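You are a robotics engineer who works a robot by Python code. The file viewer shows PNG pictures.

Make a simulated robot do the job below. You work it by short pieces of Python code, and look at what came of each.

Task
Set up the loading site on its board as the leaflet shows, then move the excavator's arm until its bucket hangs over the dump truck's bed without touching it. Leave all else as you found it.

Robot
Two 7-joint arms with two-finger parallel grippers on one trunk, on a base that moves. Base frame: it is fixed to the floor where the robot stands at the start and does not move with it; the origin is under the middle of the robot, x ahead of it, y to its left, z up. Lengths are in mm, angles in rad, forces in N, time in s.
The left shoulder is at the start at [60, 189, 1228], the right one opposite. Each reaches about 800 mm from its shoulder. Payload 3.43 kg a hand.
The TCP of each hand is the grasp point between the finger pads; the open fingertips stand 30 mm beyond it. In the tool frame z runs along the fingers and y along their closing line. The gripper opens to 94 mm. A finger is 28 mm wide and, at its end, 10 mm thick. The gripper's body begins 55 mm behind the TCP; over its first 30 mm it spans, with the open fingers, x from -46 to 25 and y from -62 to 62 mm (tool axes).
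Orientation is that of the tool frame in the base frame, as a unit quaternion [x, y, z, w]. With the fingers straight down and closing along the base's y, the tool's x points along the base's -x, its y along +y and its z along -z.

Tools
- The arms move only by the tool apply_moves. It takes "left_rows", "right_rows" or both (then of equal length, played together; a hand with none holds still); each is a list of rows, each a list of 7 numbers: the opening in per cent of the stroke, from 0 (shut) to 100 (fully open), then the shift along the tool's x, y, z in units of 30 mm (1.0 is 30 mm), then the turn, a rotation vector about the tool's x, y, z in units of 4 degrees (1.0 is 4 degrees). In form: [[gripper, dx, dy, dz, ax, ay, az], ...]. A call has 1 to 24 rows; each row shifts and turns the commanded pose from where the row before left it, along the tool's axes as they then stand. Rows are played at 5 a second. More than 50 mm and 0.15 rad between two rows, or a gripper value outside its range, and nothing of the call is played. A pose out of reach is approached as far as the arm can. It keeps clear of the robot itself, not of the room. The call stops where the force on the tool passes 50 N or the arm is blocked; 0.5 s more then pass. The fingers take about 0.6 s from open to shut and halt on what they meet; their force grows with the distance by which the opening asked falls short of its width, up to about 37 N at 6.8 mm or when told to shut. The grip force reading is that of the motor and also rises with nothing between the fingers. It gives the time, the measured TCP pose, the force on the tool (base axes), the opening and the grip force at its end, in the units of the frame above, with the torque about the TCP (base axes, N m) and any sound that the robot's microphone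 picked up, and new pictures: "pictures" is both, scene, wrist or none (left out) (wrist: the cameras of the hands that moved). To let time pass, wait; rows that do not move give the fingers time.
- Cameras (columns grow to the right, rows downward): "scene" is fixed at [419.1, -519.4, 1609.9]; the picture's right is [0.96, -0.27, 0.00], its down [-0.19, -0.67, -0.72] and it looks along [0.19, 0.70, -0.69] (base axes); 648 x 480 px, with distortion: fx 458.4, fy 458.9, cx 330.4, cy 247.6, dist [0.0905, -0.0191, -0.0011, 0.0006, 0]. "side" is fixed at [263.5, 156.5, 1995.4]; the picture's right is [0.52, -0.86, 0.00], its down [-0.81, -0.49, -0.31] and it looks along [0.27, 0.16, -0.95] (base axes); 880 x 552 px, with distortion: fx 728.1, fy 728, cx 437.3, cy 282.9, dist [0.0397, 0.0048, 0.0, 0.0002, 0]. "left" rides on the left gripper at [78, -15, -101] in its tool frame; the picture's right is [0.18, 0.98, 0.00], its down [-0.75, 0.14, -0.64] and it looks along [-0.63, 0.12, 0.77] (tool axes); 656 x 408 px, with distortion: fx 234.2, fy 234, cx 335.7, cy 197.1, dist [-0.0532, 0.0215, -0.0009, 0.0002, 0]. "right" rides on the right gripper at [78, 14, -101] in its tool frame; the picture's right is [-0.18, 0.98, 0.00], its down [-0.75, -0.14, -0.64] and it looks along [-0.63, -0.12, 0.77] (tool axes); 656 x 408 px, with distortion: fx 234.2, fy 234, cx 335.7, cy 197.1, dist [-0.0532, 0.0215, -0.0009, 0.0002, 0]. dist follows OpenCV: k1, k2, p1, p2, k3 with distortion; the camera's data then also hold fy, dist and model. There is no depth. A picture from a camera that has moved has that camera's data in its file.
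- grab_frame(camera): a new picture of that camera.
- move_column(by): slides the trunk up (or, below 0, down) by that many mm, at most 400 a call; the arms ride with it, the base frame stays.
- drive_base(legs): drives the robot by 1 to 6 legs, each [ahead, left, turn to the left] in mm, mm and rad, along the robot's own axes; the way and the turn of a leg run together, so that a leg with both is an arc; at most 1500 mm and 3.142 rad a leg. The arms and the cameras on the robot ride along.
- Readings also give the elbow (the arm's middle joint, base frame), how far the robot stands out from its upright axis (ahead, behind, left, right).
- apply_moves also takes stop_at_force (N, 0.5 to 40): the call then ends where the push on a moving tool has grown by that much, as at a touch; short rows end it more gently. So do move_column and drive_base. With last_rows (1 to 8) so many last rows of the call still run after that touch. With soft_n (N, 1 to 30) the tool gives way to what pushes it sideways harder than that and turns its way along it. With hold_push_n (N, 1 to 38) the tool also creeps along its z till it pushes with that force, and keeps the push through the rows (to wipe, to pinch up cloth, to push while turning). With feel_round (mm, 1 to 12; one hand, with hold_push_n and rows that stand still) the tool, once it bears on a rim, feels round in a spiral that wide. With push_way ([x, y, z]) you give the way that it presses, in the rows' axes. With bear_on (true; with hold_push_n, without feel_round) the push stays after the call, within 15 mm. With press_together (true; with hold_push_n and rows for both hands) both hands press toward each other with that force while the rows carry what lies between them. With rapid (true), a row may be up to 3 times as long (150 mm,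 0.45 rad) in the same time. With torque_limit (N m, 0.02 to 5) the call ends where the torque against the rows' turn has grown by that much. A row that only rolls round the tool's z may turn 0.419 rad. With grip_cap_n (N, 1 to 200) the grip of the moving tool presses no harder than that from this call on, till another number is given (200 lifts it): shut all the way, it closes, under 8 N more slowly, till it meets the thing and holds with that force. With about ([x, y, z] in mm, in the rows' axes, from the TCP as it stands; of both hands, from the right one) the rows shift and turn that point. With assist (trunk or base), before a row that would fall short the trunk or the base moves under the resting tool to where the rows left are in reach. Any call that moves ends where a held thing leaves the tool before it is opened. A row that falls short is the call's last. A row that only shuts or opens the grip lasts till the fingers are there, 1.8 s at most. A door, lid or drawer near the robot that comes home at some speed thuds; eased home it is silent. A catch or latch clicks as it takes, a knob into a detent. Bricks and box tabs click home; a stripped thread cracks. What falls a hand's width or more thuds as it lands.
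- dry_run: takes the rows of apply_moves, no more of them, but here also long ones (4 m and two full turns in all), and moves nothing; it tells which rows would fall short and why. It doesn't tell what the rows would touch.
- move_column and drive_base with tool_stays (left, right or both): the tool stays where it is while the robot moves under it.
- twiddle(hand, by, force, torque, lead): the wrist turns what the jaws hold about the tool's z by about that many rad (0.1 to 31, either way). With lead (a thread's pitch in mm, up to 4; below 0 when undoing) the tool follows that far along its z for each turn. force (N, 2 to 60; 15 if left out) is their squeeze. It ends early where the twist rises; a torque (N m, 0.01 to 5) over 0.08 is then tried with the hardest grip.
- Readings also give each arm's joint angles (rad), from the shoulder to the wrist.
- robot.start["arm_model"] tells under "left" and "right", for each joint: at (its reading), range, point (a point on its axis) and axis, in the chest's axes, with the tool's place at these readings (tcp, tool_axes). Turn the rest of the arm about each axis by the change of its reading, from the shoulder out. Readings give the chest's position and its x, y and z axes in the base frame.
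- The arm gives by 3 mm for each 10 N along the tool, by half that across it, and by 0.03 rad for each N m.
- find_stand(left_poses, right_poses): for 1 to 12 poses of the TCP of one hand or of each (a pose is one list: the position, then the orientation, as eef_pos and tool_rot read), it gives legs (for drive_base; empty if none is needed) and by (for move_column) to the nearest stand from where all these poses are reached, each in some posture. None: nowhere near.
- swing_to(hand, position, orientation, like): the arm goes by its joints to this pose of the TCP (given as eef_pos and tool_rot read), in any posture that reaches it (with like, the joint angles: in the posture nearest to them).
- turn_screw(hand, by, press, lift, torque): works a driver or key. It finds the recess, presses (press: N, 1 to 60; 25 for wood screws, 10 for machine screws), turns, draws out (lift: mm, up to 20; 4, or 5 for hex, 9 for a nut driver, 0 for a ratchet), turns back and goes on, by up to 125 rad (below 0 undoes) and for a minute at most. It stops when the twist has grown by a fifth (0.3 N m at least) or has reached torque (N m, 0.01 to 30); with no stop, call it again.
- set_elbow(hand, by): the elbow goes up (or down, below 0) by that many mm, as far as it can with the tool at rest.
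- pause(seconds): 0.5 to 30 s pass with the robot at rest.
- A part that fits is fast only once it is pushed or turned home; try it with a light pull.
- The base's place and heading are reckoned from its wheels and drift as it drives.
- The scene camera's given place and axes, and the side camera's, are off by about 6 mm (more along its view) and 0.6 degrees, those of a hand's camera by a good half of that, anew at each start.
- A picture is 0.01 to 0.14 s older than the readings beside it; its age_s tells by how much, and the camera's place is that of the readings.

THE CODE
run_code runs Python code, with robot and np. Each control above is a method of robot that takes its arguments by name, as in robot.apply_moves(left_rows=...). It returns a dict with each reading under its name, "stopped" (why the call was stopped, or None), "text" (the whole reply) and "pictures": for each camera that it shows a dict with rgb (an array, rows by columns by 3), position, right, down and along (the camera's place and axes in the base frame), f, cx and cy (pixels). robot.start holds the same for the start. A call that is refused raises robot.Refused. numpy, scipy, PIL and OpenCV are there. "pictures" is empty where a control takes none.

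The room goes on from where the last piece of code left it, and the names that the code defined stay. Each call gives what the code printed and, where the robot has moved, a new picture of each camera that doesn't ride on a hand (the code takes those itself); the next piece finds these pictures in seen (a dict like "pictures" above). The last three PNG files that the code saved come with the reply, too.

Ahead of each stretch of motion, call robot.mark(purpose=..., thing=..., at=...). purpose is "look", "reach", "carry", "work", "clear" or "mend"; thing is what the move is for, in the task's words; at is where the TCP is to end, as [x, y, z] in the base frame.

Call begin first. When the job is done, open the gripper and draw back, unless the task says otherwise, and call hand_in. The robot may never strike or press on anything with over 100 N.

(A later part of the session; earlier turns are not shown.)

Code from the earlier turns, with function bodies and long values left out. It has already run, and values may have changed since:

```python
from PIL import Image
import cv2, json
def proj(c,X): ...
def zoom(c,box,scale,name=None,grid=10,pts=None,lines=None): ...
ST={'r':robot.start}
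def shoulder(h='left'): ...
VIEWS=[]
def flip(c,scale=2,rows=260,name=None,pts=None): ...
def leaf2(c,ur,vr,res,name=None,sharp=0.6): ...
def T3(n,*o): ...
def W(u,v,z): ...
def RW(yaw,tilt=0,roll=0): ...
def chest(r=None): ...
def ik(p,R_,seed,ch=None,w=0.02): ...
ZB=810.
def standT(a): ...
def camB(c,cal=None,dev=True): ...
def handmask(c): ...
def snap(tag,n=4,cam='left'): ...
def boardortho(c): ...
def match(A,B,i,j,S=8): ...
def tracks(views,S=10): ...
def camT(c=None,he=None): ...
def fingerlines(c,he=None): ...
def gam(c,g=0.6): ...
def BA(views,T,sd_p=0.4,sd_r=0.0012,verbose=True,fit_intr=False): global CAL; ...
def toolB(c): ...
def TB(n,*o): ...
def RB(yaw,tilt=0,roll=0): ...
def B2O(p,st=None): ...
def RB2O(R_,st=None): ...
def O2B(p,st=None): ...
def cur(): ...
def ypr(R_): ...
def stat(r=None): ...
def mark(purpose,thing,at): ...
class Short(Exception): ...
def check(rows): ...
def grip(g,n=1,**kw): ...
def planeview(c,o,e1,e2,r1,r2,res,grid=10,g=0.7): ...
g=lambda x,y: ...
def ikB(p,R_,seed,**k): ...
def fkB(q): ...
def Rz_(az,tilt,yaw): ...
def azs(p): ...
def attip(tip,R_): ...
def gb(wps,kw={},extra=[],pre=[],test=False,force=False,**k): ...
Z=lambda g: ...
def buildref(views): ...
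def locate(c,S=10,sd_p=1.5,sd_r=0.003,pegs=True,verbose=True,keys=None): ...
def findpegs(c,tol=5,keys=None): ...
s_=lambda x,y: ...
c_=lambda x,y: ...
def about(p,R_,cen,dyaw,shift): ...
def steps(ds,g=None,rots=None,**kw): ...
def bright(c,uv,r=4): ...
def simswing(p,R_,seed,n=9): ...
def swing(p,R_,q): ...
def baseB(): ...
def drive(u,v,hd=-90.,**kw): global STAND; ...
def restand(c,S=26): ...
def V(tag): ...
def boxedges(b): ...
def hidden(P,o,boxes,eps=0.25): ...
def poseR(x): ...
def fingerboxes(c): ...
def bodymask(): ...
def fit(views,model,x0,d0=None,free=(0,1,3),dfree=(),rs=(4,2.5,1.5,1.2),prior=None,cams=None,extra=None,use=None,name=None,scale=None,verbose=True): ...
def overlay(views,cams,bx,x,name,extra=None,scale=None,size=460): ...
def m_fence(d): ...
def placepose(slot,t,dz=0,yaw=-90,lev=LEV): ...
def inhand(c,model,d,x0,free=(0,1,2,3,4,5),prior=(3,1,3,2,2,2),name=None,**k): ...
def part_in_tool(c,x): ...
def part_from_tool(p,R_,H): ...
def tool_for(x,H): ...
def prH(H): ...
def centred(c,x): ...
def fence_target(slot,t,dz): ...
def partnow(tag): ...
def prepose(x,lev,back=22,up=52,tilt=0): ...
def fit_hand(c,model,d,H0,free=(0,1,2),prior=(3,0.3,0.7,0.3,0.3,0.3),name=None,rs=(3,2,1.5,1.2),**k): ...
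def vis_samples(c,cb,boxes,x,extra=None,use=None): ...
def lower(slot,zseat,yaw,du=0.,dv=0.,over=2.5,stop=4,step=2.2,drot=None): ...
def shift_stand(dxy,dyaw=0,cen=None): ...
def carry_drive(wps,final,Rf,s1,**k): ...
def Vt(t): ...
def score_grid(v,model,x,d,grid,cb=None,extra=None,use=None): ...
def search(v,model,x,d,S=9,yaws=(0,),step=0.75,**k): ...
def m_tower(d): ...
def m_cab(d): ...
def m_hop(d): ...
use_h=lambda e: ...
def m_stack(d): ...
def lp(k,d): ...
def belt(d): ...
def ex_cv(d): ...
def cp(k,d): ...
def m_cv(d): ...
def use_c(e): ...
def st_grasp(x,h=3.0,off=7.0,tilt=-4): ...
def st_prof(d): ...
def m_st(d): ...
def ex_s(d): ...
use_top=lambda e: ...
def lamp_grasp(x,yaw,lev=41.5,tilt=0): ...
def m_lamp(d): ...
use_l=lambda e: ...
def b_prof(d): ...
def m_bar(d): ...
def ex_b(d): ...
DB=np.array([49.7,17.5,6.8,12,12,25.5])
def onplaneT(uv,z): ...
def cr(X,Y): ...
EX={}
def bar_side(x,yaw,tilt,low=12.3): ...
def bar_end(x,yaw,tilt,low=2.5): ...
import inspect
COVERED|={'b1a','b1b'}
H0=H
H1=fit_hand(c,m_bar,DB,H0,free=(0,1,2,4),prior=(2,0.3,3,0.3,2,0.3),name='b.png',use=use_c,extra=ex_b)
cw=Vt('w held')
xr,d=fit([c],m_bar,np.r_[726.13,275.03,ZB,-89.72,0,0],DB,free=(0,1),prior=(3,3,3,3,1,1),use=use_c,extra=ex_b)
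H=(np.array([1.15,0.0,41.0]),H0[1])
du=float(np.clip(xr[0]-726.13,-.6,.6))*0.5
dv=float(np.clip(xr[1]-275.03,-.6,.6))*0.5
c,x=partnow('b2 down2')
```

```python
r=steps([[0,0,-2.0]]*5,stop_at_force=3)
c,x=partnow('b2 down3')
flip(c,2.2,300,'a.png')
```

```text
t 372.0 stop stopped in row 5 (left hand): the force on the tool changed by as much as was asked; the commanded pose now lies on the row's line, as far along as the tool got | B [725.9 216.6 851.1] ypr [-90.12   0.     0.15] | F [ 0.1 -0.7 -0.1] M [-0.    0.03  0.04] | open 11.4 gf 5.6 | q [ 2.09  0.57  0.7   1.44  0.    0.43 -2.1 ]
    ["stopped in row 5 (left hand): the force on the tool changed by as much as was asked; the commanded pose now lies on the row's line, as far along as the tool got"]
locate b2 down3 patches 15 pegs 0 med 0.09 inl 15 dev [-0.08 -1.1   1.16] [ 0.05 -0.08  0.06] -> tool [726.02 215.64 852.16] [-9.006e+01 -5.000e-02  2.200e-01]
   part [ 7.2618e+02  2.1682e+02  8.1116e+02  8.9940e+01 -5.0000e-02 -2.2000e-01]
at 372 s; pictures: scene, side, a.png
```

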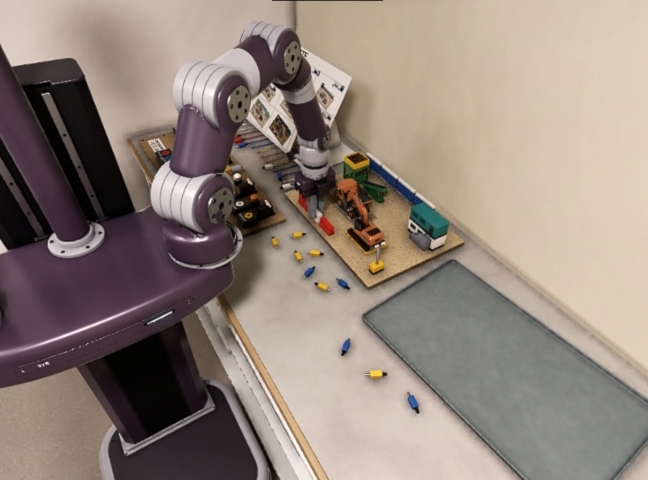

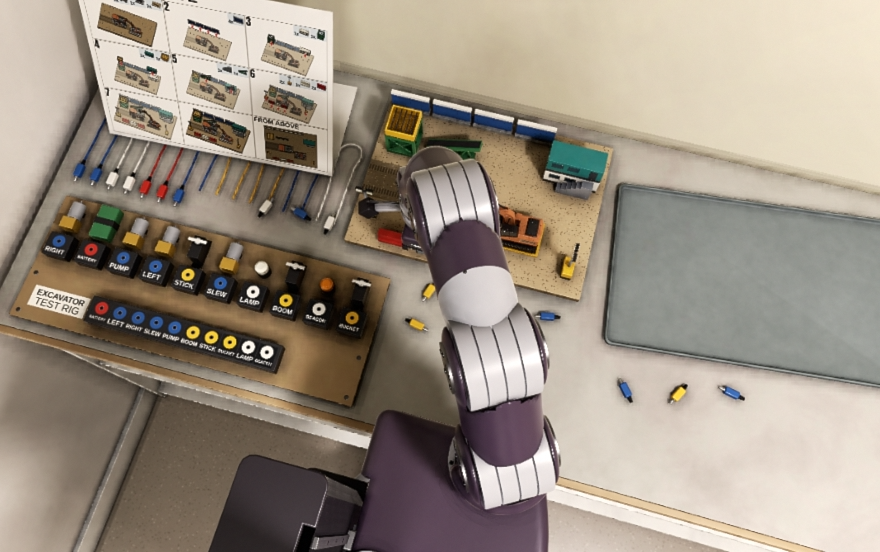

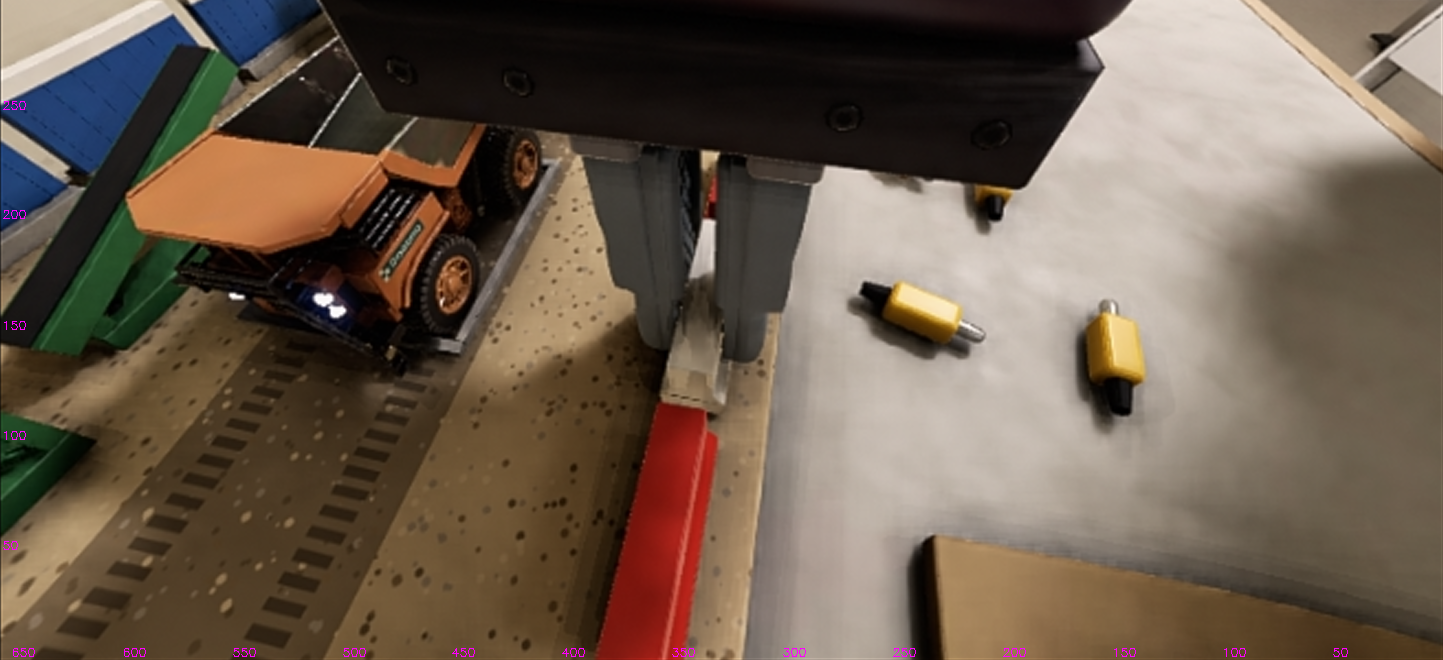

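```python
print(EX)
for v in VIEWS:
    if v.get('fixed'): continue
    try:
        cb=camB(v); P=np.array([[788,150,895.],[788,85,850]]); uv=proj(cb,P); dd=np.linalg.norm(cb['position']-P[0])
        if dd<260 and (uv[:,0]>0).all() and (uv[:,0]<656).all() and (uv[:,1]>0).all() and (uv[:,1]<300).all(): print(v['tag'],cb['position'].round(0),uv.round(0).tolist(),round(dd))
    except Exception as e: pass
```

```text
{'stick pivot +u': array([793.68971774, 138.19667428, 917.60873902]), 'link pin +u': array([791.17818741, 154.11134803, 895.5762784 ]), 'link top -u': array([783.70309639, 170.0720583 , 899.33642261]), 'link top +u': array([792.08362101, 168.94500626, 897.64854519]), 'bucket -u': array([779.3843221 , 169.3264291 , 882.30416183]), 'bucket +u': array([796.3890552 , 168.89376136, 880.2205593 ]), 'bucket pivot +u': array([793.2178102 , 156.63097299, 886.67285966]), 'cyl top': array([793.18074318, 145.67891097, 930.69559532])}
over board [ 669.  285. 1076.] [[203.0, 63.0], [154.0, 45.0]] 255
truck hover [820. 388. 880.] [[272.0, 212.0], [284.0, 175.0]] 241
truck down [818. 386. 867.] [[270.0, 225.0], [282.0, 185.0]] 240
truck down2 [817. 389. 865.] [[271.0, 225.0], [283.0, 184.0]] 242
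truck down3 [816. 388. 865.] [[271.0, 225.0], [283.0, 184.0]] 241
truck down4 [816. 386. 868.] [[271.0, 225.0], [284.0, 185.0]] 240
truck down5 [816. 388. 865.] [[272.0, 225.0], [284.0, 184.0]] 241
exc hover [811. -43. 969.] [[314.0, 278.0], [332.0, 188.0]] 208
exc down [809. -44. 955.] [[311.0, 295.0], [329.0, 203.0]] 204
cv high [ 879.  278. 1046.] [[195.0, 179.0], [224.0, 202.0]] 218
cv hover [901. 294. 967.] [[100.0, 277.0], [171.0, 270.0]] 197
cv down [904. 293. 955.] [[82.0, 297.0], [164.0, 283.0]] 194
st front [942.   9. 972.] [[48.0, 294.0], [198.0, 247.0]] 223
st rel [934.   6. 965.] [[22.0, 297.0], [190.0, 247.0]] 217
l2 hover [673. -42. 970.] [[581.0, 295.0], [467.0, 233.0]] 236
l2 rel [717. -43. 984.] [[626.0, 236.0], [492.0, 177.0]] 225
b3 hover [734.  55. 952.] [[188.0, 205.0], [195.0, 1.0]] 123
b3 down [735.  55. 947.] [[187.0, 217.0], [191.0, 9.0]] 121
b3 rel [735.  55. 947.] [[185.0, 218.0], [189.0, 10.0]] 121
b1 high [611. 263. 959.] [[151.0, 226.0], [95.0, 166.0]] 219
b1 hover [613. 261. 935.] [[135.0, 261.0], [73.0, 193.0]] 211
b1 down [613. 261. 925.] [[124.0, 275.0], [60.0, 203.0]] 209
b1 rel [ 615.  240. 1026.] [[269.0, 225.0], [223.0, 196.0]] 235
at 372 s; pictures: none, as the robot has not moved
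```

```python
ims=[]
for t,u in [('b1 high',783),('b1 hover',783),('b1 down',783),('b3 rel',783)]:
    im=planeview(camB(Vt(t)),(u,0,0),(0,1,0),(0,0,1),(50,190),(820,950),0.2); cv2.putText(im,t,(300,40),0,0.8,(0,255,0),2); ims.append(im)
Image.fromarray(np.vstack([np.hstack(ims[:2]),np.hstack(ims[2:])])).save('a.png')
ims=[]
for t,u in [('cv high',793),('cv hover',793),('st front',793),('l2 hover',783)]:
    im=planeview(camB(Vt(t)),(u,0,0),(0,1,0),(0,0,1),(50,190),(820,950),0.2); cv2.putText(im,t,(300,40),0,0.8,(0,255,0),2); ims.append(im)
Image.fromarray(np.vstack([np.hstack(ims[:2]),np.hstack(ims[2:])])).save('b.png')
```

```text
at 372 s; pictures: a.png, b.png
```

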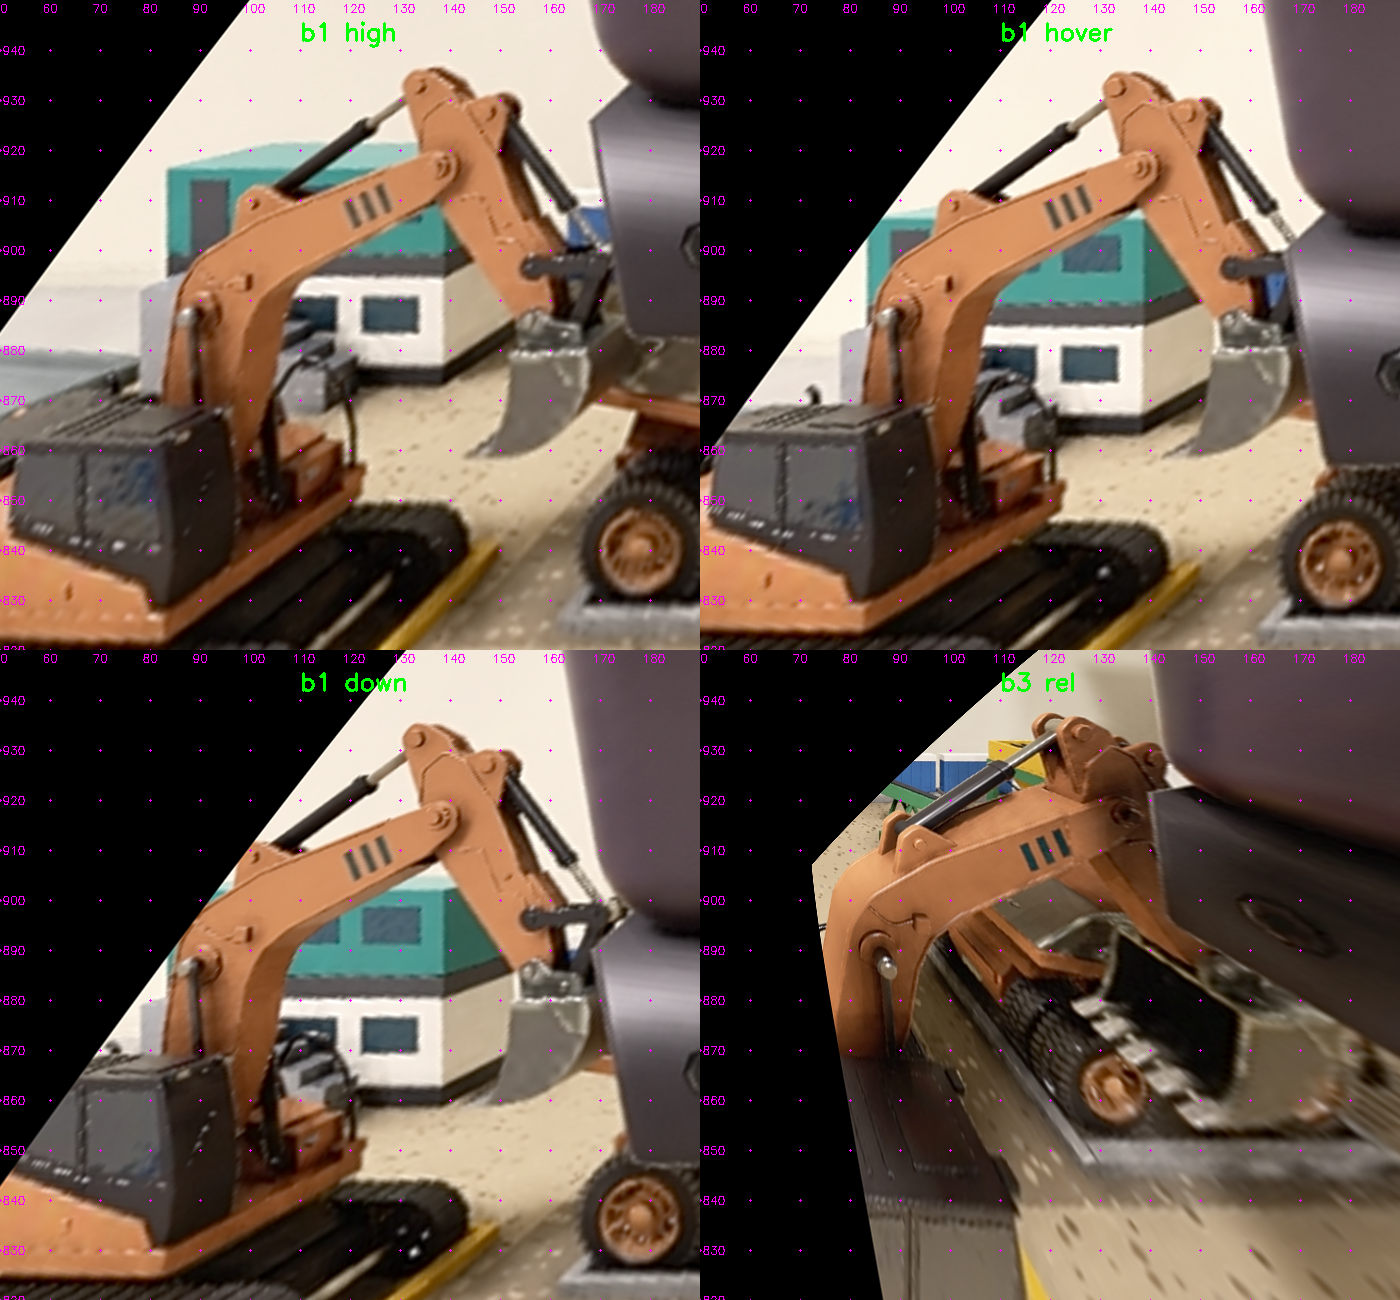

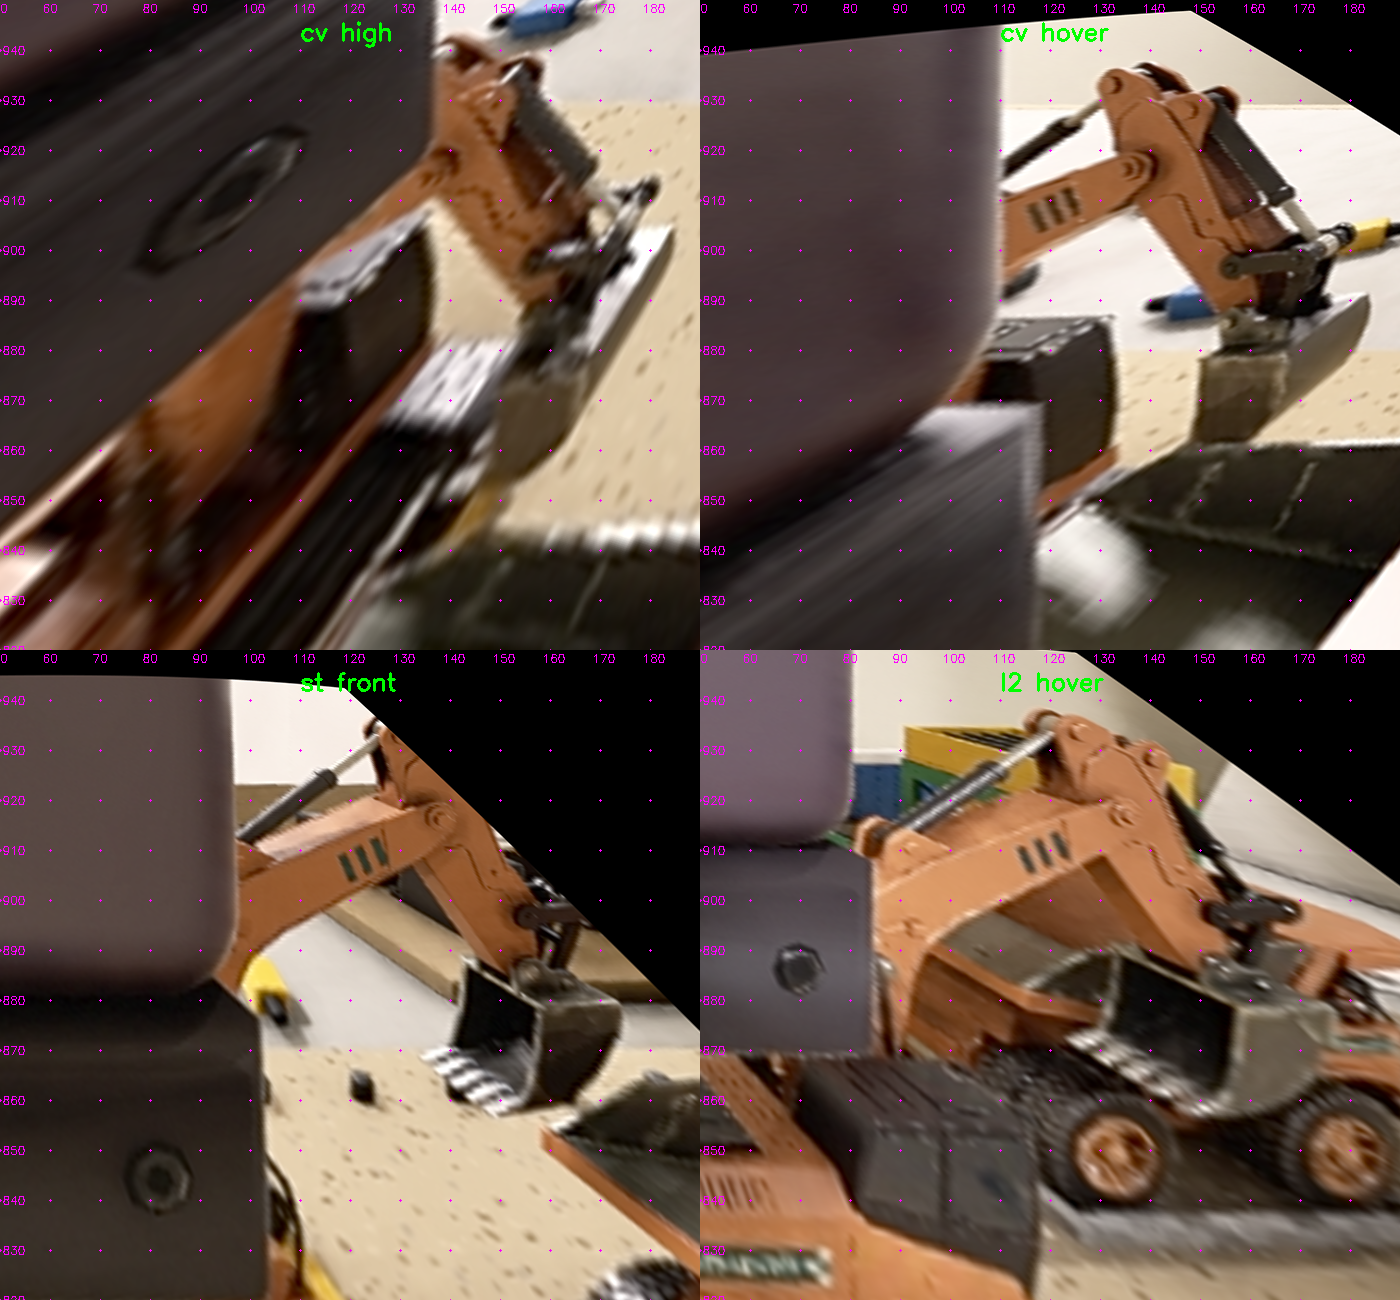

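```python
print([v['tag'] for v in VIEWS])
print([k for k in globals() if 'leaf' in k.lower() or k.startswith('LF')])
c1=Vt('b1 high'); c2=Vt('b1 rel')
a=zoom(c1,(480,195,656,300),7,grid=0)[::-1,::-1]; b=zoom(c2,(500,150,656,300),7,grid=0)[::-1,::-1]
Image.fromarray(np.ascontiguousarray(a)).save('a.png'); Image.fromarray(np.ascontiguousarray(b)).save('b.png')
```

```text
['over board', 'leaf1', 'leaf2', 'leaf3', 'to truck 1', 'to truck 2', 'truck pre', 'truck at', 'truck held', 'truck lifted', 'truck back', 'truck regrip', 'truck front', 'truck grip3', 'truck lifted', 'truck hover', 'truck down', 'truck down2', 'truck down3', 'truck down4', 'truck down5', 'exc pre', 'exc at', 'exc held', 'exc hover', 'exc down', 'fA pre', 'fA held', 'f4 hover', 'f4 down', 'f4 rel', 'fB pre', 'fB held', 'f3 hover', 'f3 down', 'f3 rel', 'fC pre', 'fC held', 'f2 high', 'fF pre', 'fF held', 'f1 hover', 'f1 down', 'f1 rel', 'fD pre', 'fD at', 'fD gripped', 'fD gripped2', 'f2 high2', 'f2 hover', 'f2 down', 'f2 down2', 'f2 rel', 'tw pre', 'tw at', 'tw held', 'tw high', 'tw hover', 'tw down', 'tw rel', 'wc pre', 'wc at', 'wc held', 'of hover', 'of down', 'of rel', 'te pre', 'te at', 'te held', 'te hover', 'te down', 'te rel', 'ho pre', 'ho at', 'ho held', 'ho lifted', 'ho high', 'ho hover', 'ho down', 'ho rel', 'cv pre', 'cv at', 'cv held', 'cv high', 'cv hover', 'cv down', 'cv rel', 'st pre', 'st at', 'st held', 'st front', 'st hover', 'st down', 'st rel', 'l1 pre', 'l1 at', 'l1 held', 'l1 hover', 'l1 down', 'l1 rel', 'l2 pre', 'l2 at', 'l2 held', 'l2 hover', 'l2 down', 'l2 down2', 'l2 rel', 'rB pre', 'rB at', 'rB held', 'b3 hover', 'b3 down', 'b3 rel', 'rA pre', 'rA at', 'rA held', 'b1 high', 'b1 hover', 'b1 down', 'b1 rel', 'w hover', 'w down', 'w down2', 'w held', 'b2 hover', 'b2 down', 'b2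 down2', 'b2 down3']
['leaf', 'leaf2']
at 372 s; pictures: a.png, b.png
```

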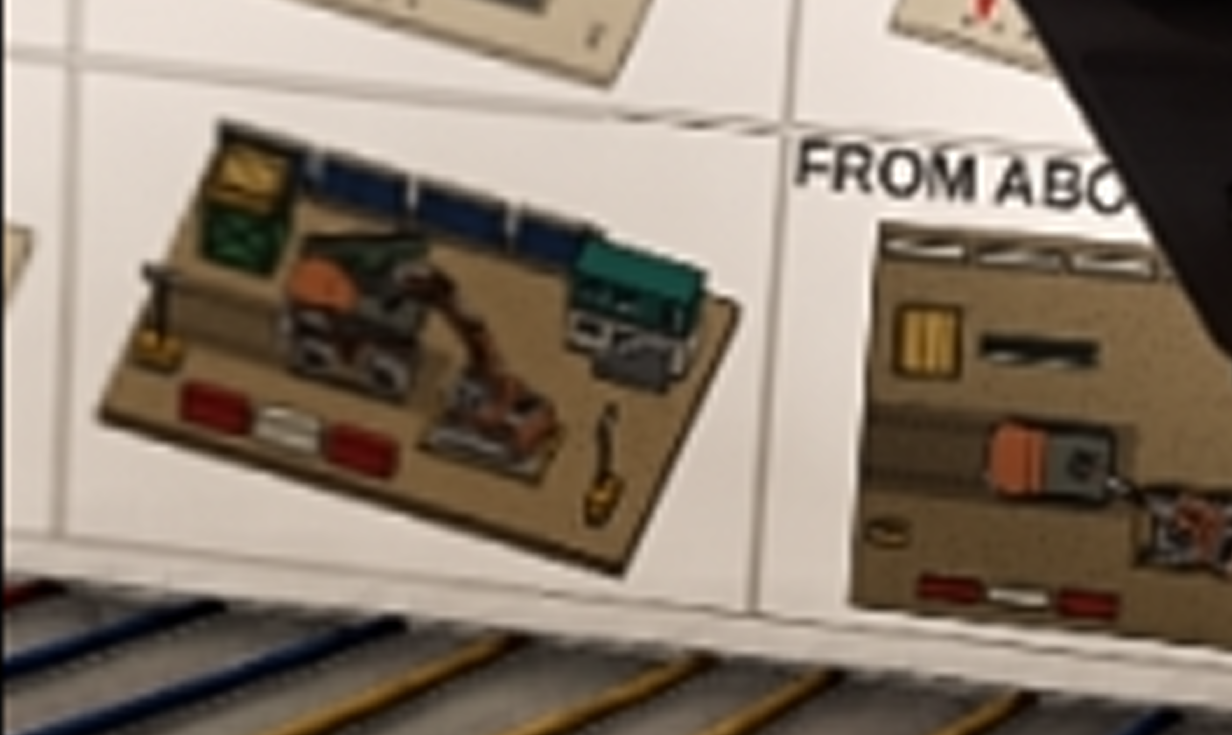

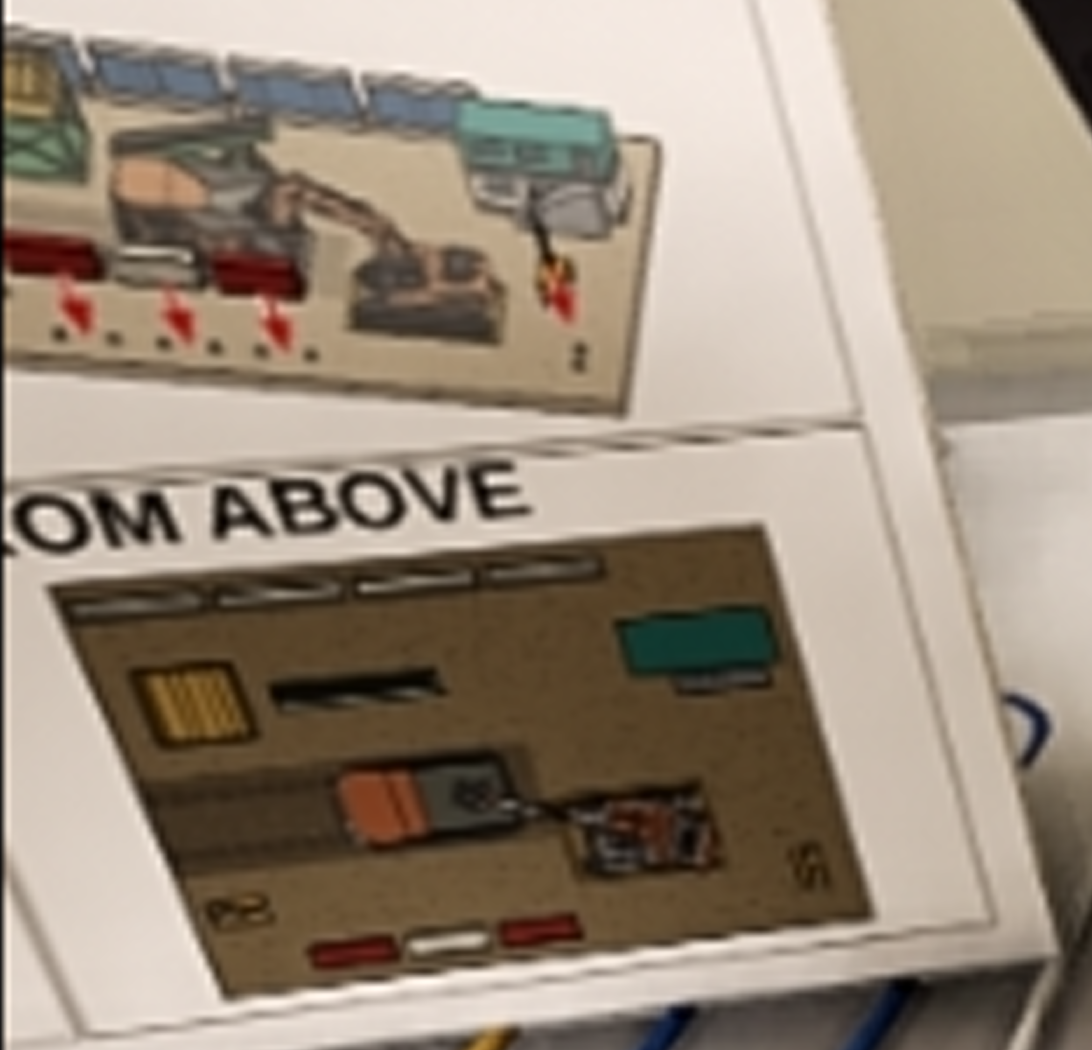

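```python
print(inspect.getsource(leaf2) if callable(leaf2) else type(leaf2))
ims=[np.ascontiguousarray(Vt(t)['rgb'][::-1,::-1]) for t in ('leaf1','leaf2','leaf3')]
Image.fromarray(np.vstack([np.hstack(ims[:2]),np.hstack([ims[2],ims[2]*0])])).save('a.png')
```

```text
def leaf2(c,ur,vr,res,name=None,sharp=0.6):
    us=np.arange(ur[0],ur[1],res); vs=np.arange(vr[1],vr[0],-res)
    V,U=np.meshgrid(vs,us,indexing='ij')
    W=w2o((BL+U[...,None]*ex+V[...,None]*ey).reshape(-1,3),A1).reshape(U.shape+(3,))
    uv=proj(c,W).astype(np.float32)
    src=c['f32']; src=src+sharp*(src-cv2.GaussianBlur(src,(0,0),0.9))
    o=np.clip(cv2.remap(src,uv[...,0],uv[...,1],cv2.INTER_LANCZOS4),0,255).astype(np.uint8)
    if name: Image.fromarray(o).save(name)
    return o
at 372 s; pictures: a.png
```

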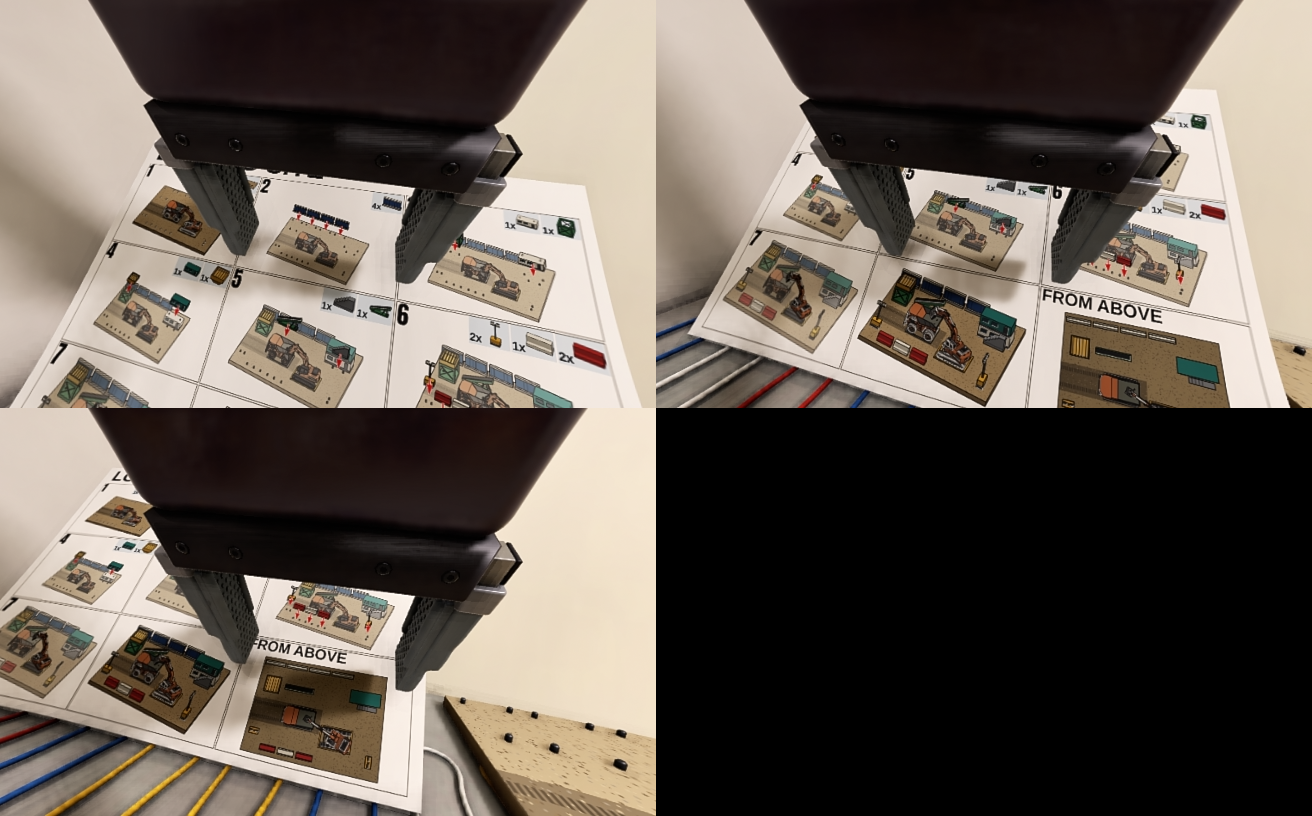

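```python
def fz(c,box,s):  # box in flipped picture
    im=np.ascontiguousarray(c['f32'][::-1,::-1]); im=np.clip(im+0.7*(im-cv2.GaussianBlur(im,(0,0),0.9)),0,255)
    im=(255*(im/255)**0.75).astype(np.uint8); return zoom(im,box,s,grid=0)
a=fz(Vt('leaf2'),(235,275,335,385),7); b=fz(Vt('leaf2'),(95,250,195,360),7)
Image.fromarray(np.hstack([a,b])).save('a.png')
# plan view rectified by its corners
im=np.ascontiguousarray(Vt('leaf3')['f32'][::-1,::-1]); im=np.clip(im+0.7*(im-cv2.GaussianBlur(im,(0,0),0.9)),0,255); im=(255*(im/255)**0.7).astype(np.uint8)
src=np.float32([[265.5,249],[387,266.5],[378,374],[239,340]]); S=3
dst=np.float32([[0,0],[420*S,0],[420*S,300*S],[0,300*S]])
o=cv2.warpPerspective(im,cv2.getPerspectiveTransform(src,dst),(420*S,300*S),flags=cv2.INTER_CUBIC)
for u in range(720,1000,20):
    cv2.putText(o,str(u),(2,int((1004-u)*S)),0,0.4,(255,0,255),1)
    for v in range(-60,360,20): cv2.circle(o,(int((359-v)*S),int((1004-u)*S)),1,(255,0,255),-1)
for v in range(-60,360,20): cv2.putText(o,str(v),(int((359-v)*S)-10,12),0,0.4,(255,0,255),1)
Image.fromarray(o).save('b.png')
```

```text
at 372 s; pictures: a.png, b.png
```

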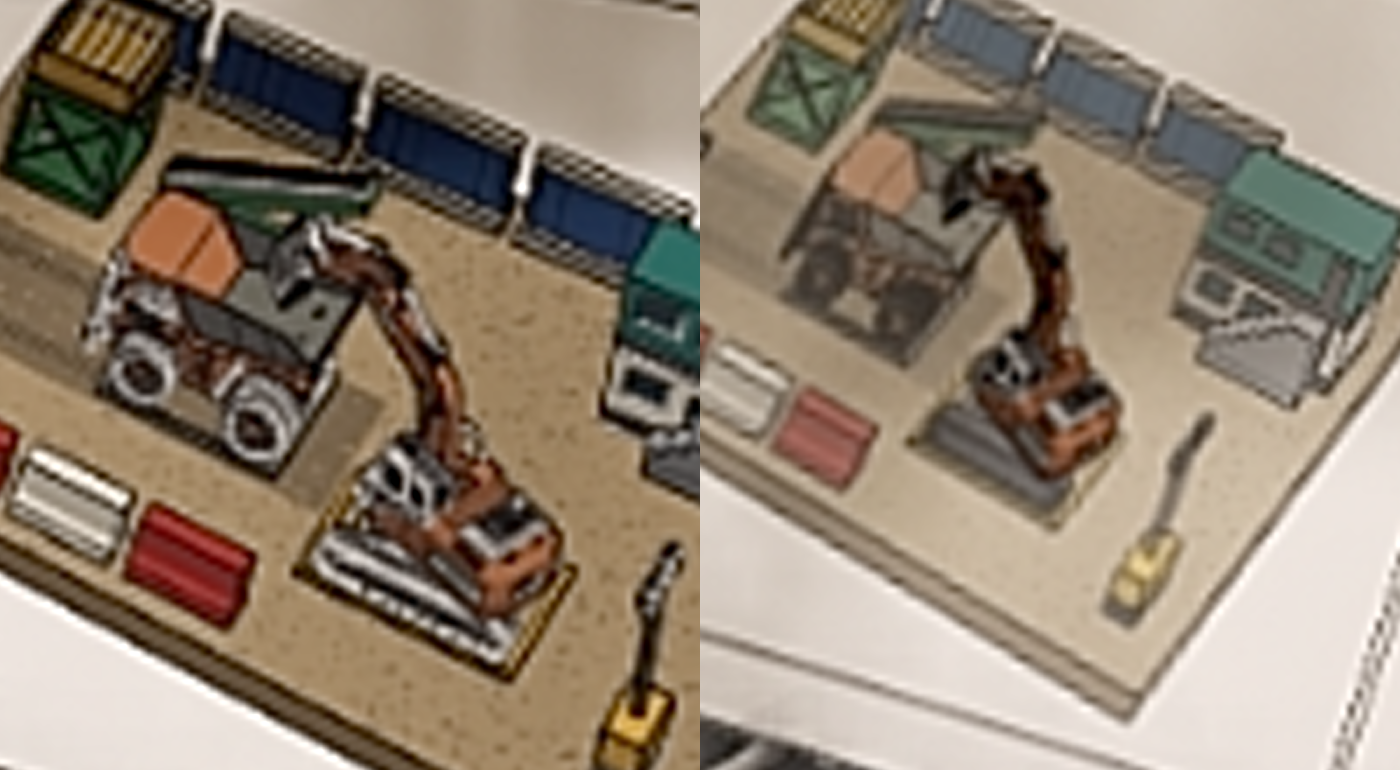

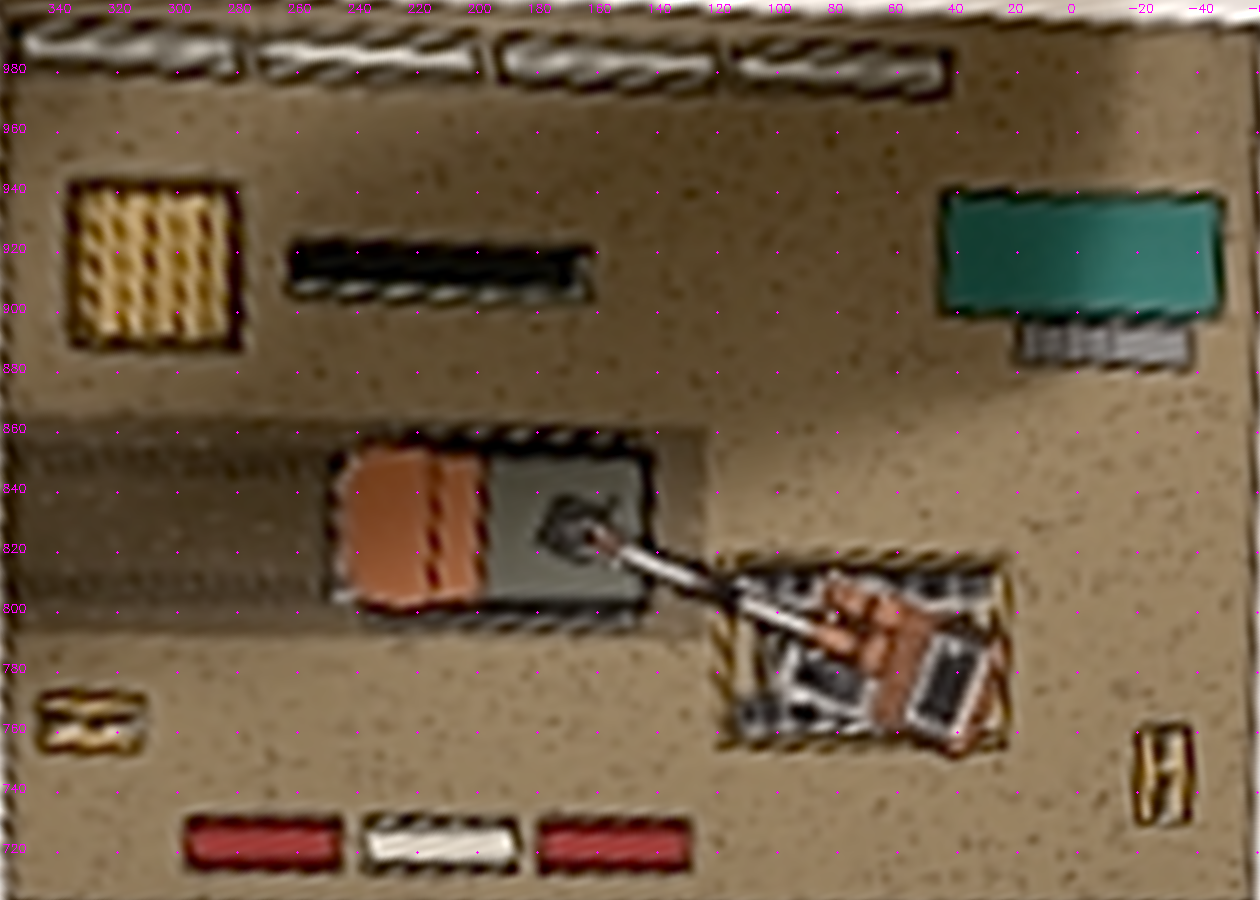

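```python
c=Vt('leaf2'); im=np.ascontiguousarray(c['f32'][::-1,::-1]); im=np.clip(im+0.7*(im-cv2.GaussianBlur(im,(0,0),0.9)),0,255); im=(255*(im/255)**0.75).astype(np.uint8)
zoom(im,(195,260,380,408),7,name='a.png',grid=10)
s0=O2B(shoulder()); q0=np.array(ST['r']['left_joint angles'])
S_=np.array([788.3,136.8,916.7])
def stick_grip(tilt,w=21.5,a=-13):
    t=np.radians(tilt); ax=np.array([0,np.sin(t),np.cos(t)]); wd=np.array([0,np.cos(t),-np.sin(t)])
    R_=RB(-90,tilt); return attip(S_+w*wd+a*ax,R_),R_
for tilt in (15,22,30,38):
    p,R_=stick_grip(tilt)
    for s in (22,80,140):
        q,e=ikB(p+[0,s0[1]-s,0],R_,q0); print(tilt,s,p.round(0),q.round(2),round(e,1))
```

```text
15 22 [788. 162. 928.] [ 2.02  0.58  0.55  1.31  0.32  0.84 -2.25] 0.0
15 80 [788. 162. 928.] [ 1.89  0.5   0.6   1.39  0.36  0.76 -2.17] 0.0
15 140 [788. 162. 928.] [ 1.76  0.45  0.63  1.45  0.41  0.7  -2.08] 0.0
22 22 [788. 163. 924.] [ 2.07  0.64  0.54  1.25  0.42  0.94 -2.36] 0.0
22 80 [788. 163. 924.] [ 1.95  0.55  0.6   1.34  0.48  0.85 -2.31] 0.0
22 140 [788. 163. 924.] [ 1.81  0.48  0.65  1.4   0.54  0.78 -2.24] 0.0
30 22 [788. 164. 921.] [ 2.11  1.06 -0.21  1.68  0.55  0.96 -2.51] 6.1
30 80 [788. 164. 921.] [ 2.    0.64  0.56  1.31  0.59  0.96 -2.43] 0.0
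30 140 [788. 164. 921.] [ 1.88  0.54  0.67  1.34  0.67  0.88 -2.38] 0.0
38 22 [788. 164. 917.] [ 2.14  1.08 -0.21  1.73  0.66  0.96 -2.63] 30.7
38 80 [788. 164. 917.] [ 2.05  1.07 -0.21  1.78  0.72  0.96 -2.6 ] 10.4
38 140 [788. 164. 917.] [ 1.93  0.72  0.44  1.46  0.78  0.96 -2.53] 0.0
at 372 s; pictures: a.png
```

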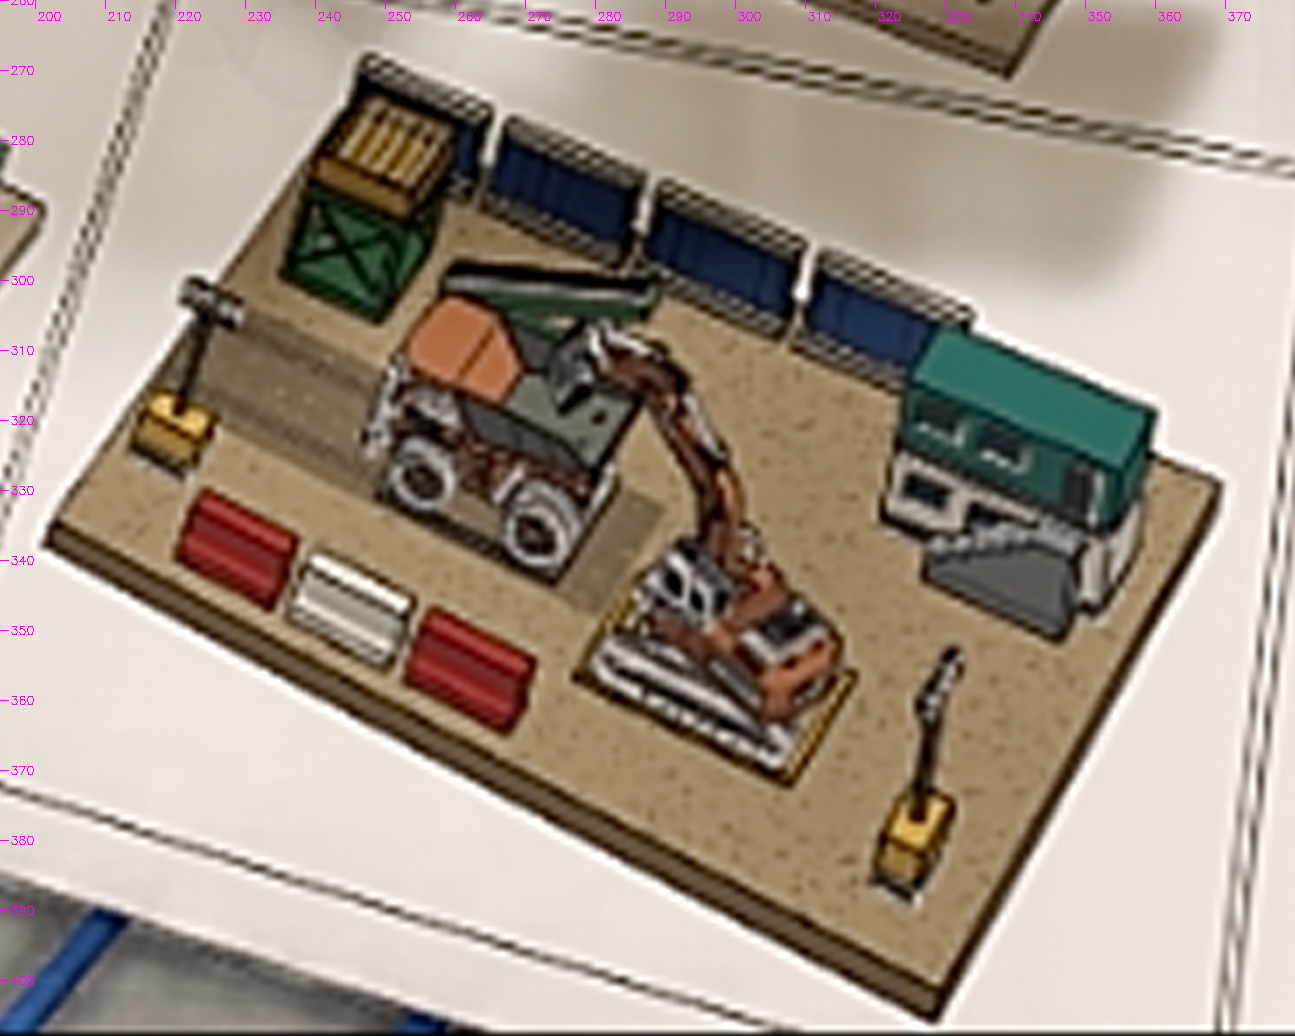

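```python
X=np.array([[704,359,810],[704,-61,810],[1004,-61,810],[704,-61,795],[704,359,795],[766,331,899],[750,-29,899],[944,46,885],[944,-44,885],[908,-44,885],[908,46,885],[986,354,856],[891,333,884],[941,333,884],[941,283,884],[891,283,884]],float)
U=np.array([[50,525],[935,993],[1222,487],[935,1020],[45,545],[210,303],[940,685],[950,325],[1158,410],[1122,465],[915,382],[362,60],[318,150],[372,90],[455,120],[405,187]],float)
X0=X.mean(0); A=[]
for x,u in zip((X-X0)/100,U/500): 
    h=np.r_[x,1]; A+= [np.r_[h,0*h,-u[0]*h],np.r_[0*h,h,-u[1]*h]]
Pm=np.linalg.svd(np.array(A))[2][-1].reshape(3,4)
def lp(x):
    h=np.c_[(np.atleast_2d(x)-X0)/100,np.ones(len(np.atleast_2d(x)))]@Pm.T; return h[:,:2]/h[:,2:]*500
print(np.abs(lp(X)-U).max(1).round(0))
C_=np.array([791.5,74,0]); sl=np.radians(23); e1=np.array([np.sin(sl),np.cos(sl),0]); en=np.array([np.cos(sl),-np.sin(sl),0]); o_=C_-1.0*en
A_=np.arange(-30,130,0.2); B_=np.arange(970,820,-0.2); BB,AA=np.meshgrid(B_,A_,indexing='ij')
W=o_+AA[...,None]*e1+BB[...,None]*np.array([0,0,1.]); uv=(lp(W.reshape(-1,3))/7+[195,260]).reshape(AA.shape+(2,)).astype(np.float32)
o=cv2.remap(im,uv[...,0],uv[...,1],cv2.INTER_CUBIC)
for x in range(-20,130,10):
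    cv2.putText(o,str(x+74),(int((x+30)/0.2)-8,12),0,0.38,(255,0,255),1)
    for y in range(830,970,10): cv2.circle(o,(int((x+30)/0.2),int((970-y)/0.2)),1,(255,0,255),-1)
for y in range(830,970,10): cv2.putText(o,str(y),(2,int((970-y)/0.2)+4),0,0.38,(255,0,255),1)
Image.fromarray(o).save('a.png')
```

```text
[4. 2. 4. 5. 4. 4. 2. 1. 2. 4. 3. 2. 2. 6. 5. 7.]
at 372 s; pictures: a.png
```

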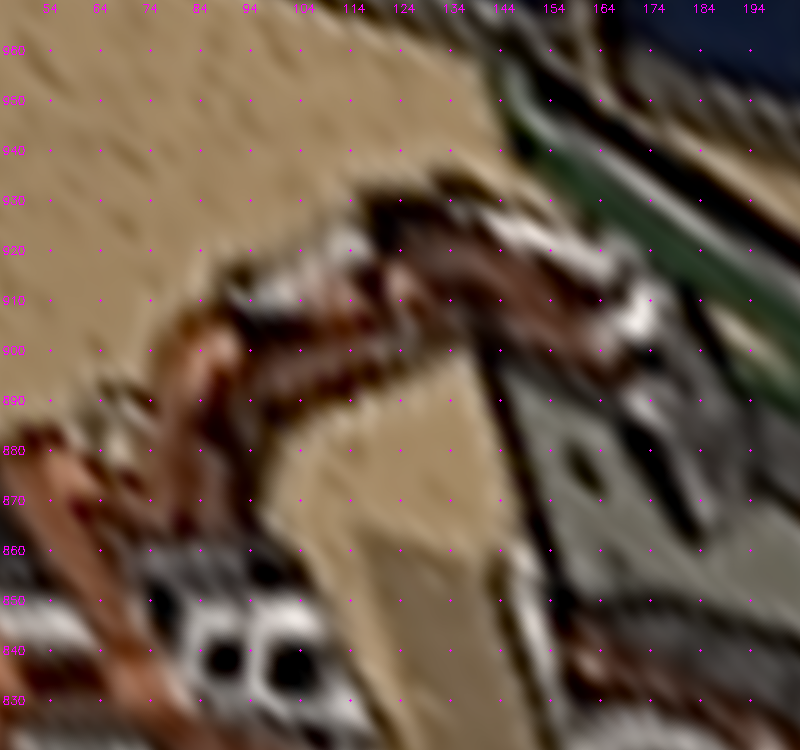

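```python
p0,R0=cur()
S_=np.array([788.0,136.8,916.7])
pg,Rg=stick_grip(20,w=22,a=-14); pre=pg-Rg.apply([0,0,46]); print(pg,pre)
wps=[(p0+[0,0,45],R0,28),((742,208,945),RB(-90,9),30),(pre,Rg,32)]
rows,path=gb(wps+[(pg,Rg,28)],pre=[Z(26)]*2,test=True,vmax=28,wmax=0.1,blend=14)
for p,R_ in path: print(p.round(0),ypr(R_).round(0))
mark('clear','white barrier',p0+[0,0,45])
r=grip(26,n=2)
mark('reach',"excavator's arm",pg)
r=gb(wps,vmax=28,wmax=0.1,blend=14)
COVERED|={'b2a','b2b'}
c=snap('arm pre'); locate(c)
flip(c,2.2,300,'a.png')
```

```text
[788.         162.94555995 924.21063878] [788.         178.67848654 967.43649934]
11 rows: every row is in reach
[726. 216. 864.] [-90.  -0.   0.]
[726. 216. 889.] [-90.   0.   0.]
[732. 213. 914.] [-90.   3.   0.]
[740. 209. 937.] [-90.   8.   0.]
[755. 199. 952.] [-90.  12.   0.]
[775. 187. 961.] [-90.  17.   0.]
[788. 176. 958.] [-90.  20.   0.]
[788. 167. 935.] [-90.  20.   0.]
[788. 163. 924.] [-90.  20.   0.]
t 373.2 stop None | B [724.7 217.1 852.4] ypr [-90.22   0.11   0.11] | F [-0.7 -0.2  0.2] M [0.01 0.01 0.02] | open 24.7 gf 0.0 | q [ 2.09  0.57  0.7   1.44  0.    0.43 -2.1 ]
t 375.2 stop None | B [788.6 178.3 969.8] ypr [-89.75  19.99  -0.17] | F [0.7 0.5 0.4] M [-0.01 -0.03  0.01] | open 30.6 gf 0.0 | q [ 2.08  0.71  0.19  1.46  0.36  0.98 -2.32]
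    rows 7 miss [ 0.6 -0.4  2.4] [0.   0.16 0.19]
locate arm pre patches 51 pegs 0 med 0.07 inl 51 dev [ 0.86  0.28 -0.7 ] [-0.13 -0.11  0.02] -> tool [789.61 178.44 969.35] [-8.976e+01  2.012e+01 -6.000e-02]
at 375 s; pictures: scene, side, a.png
```

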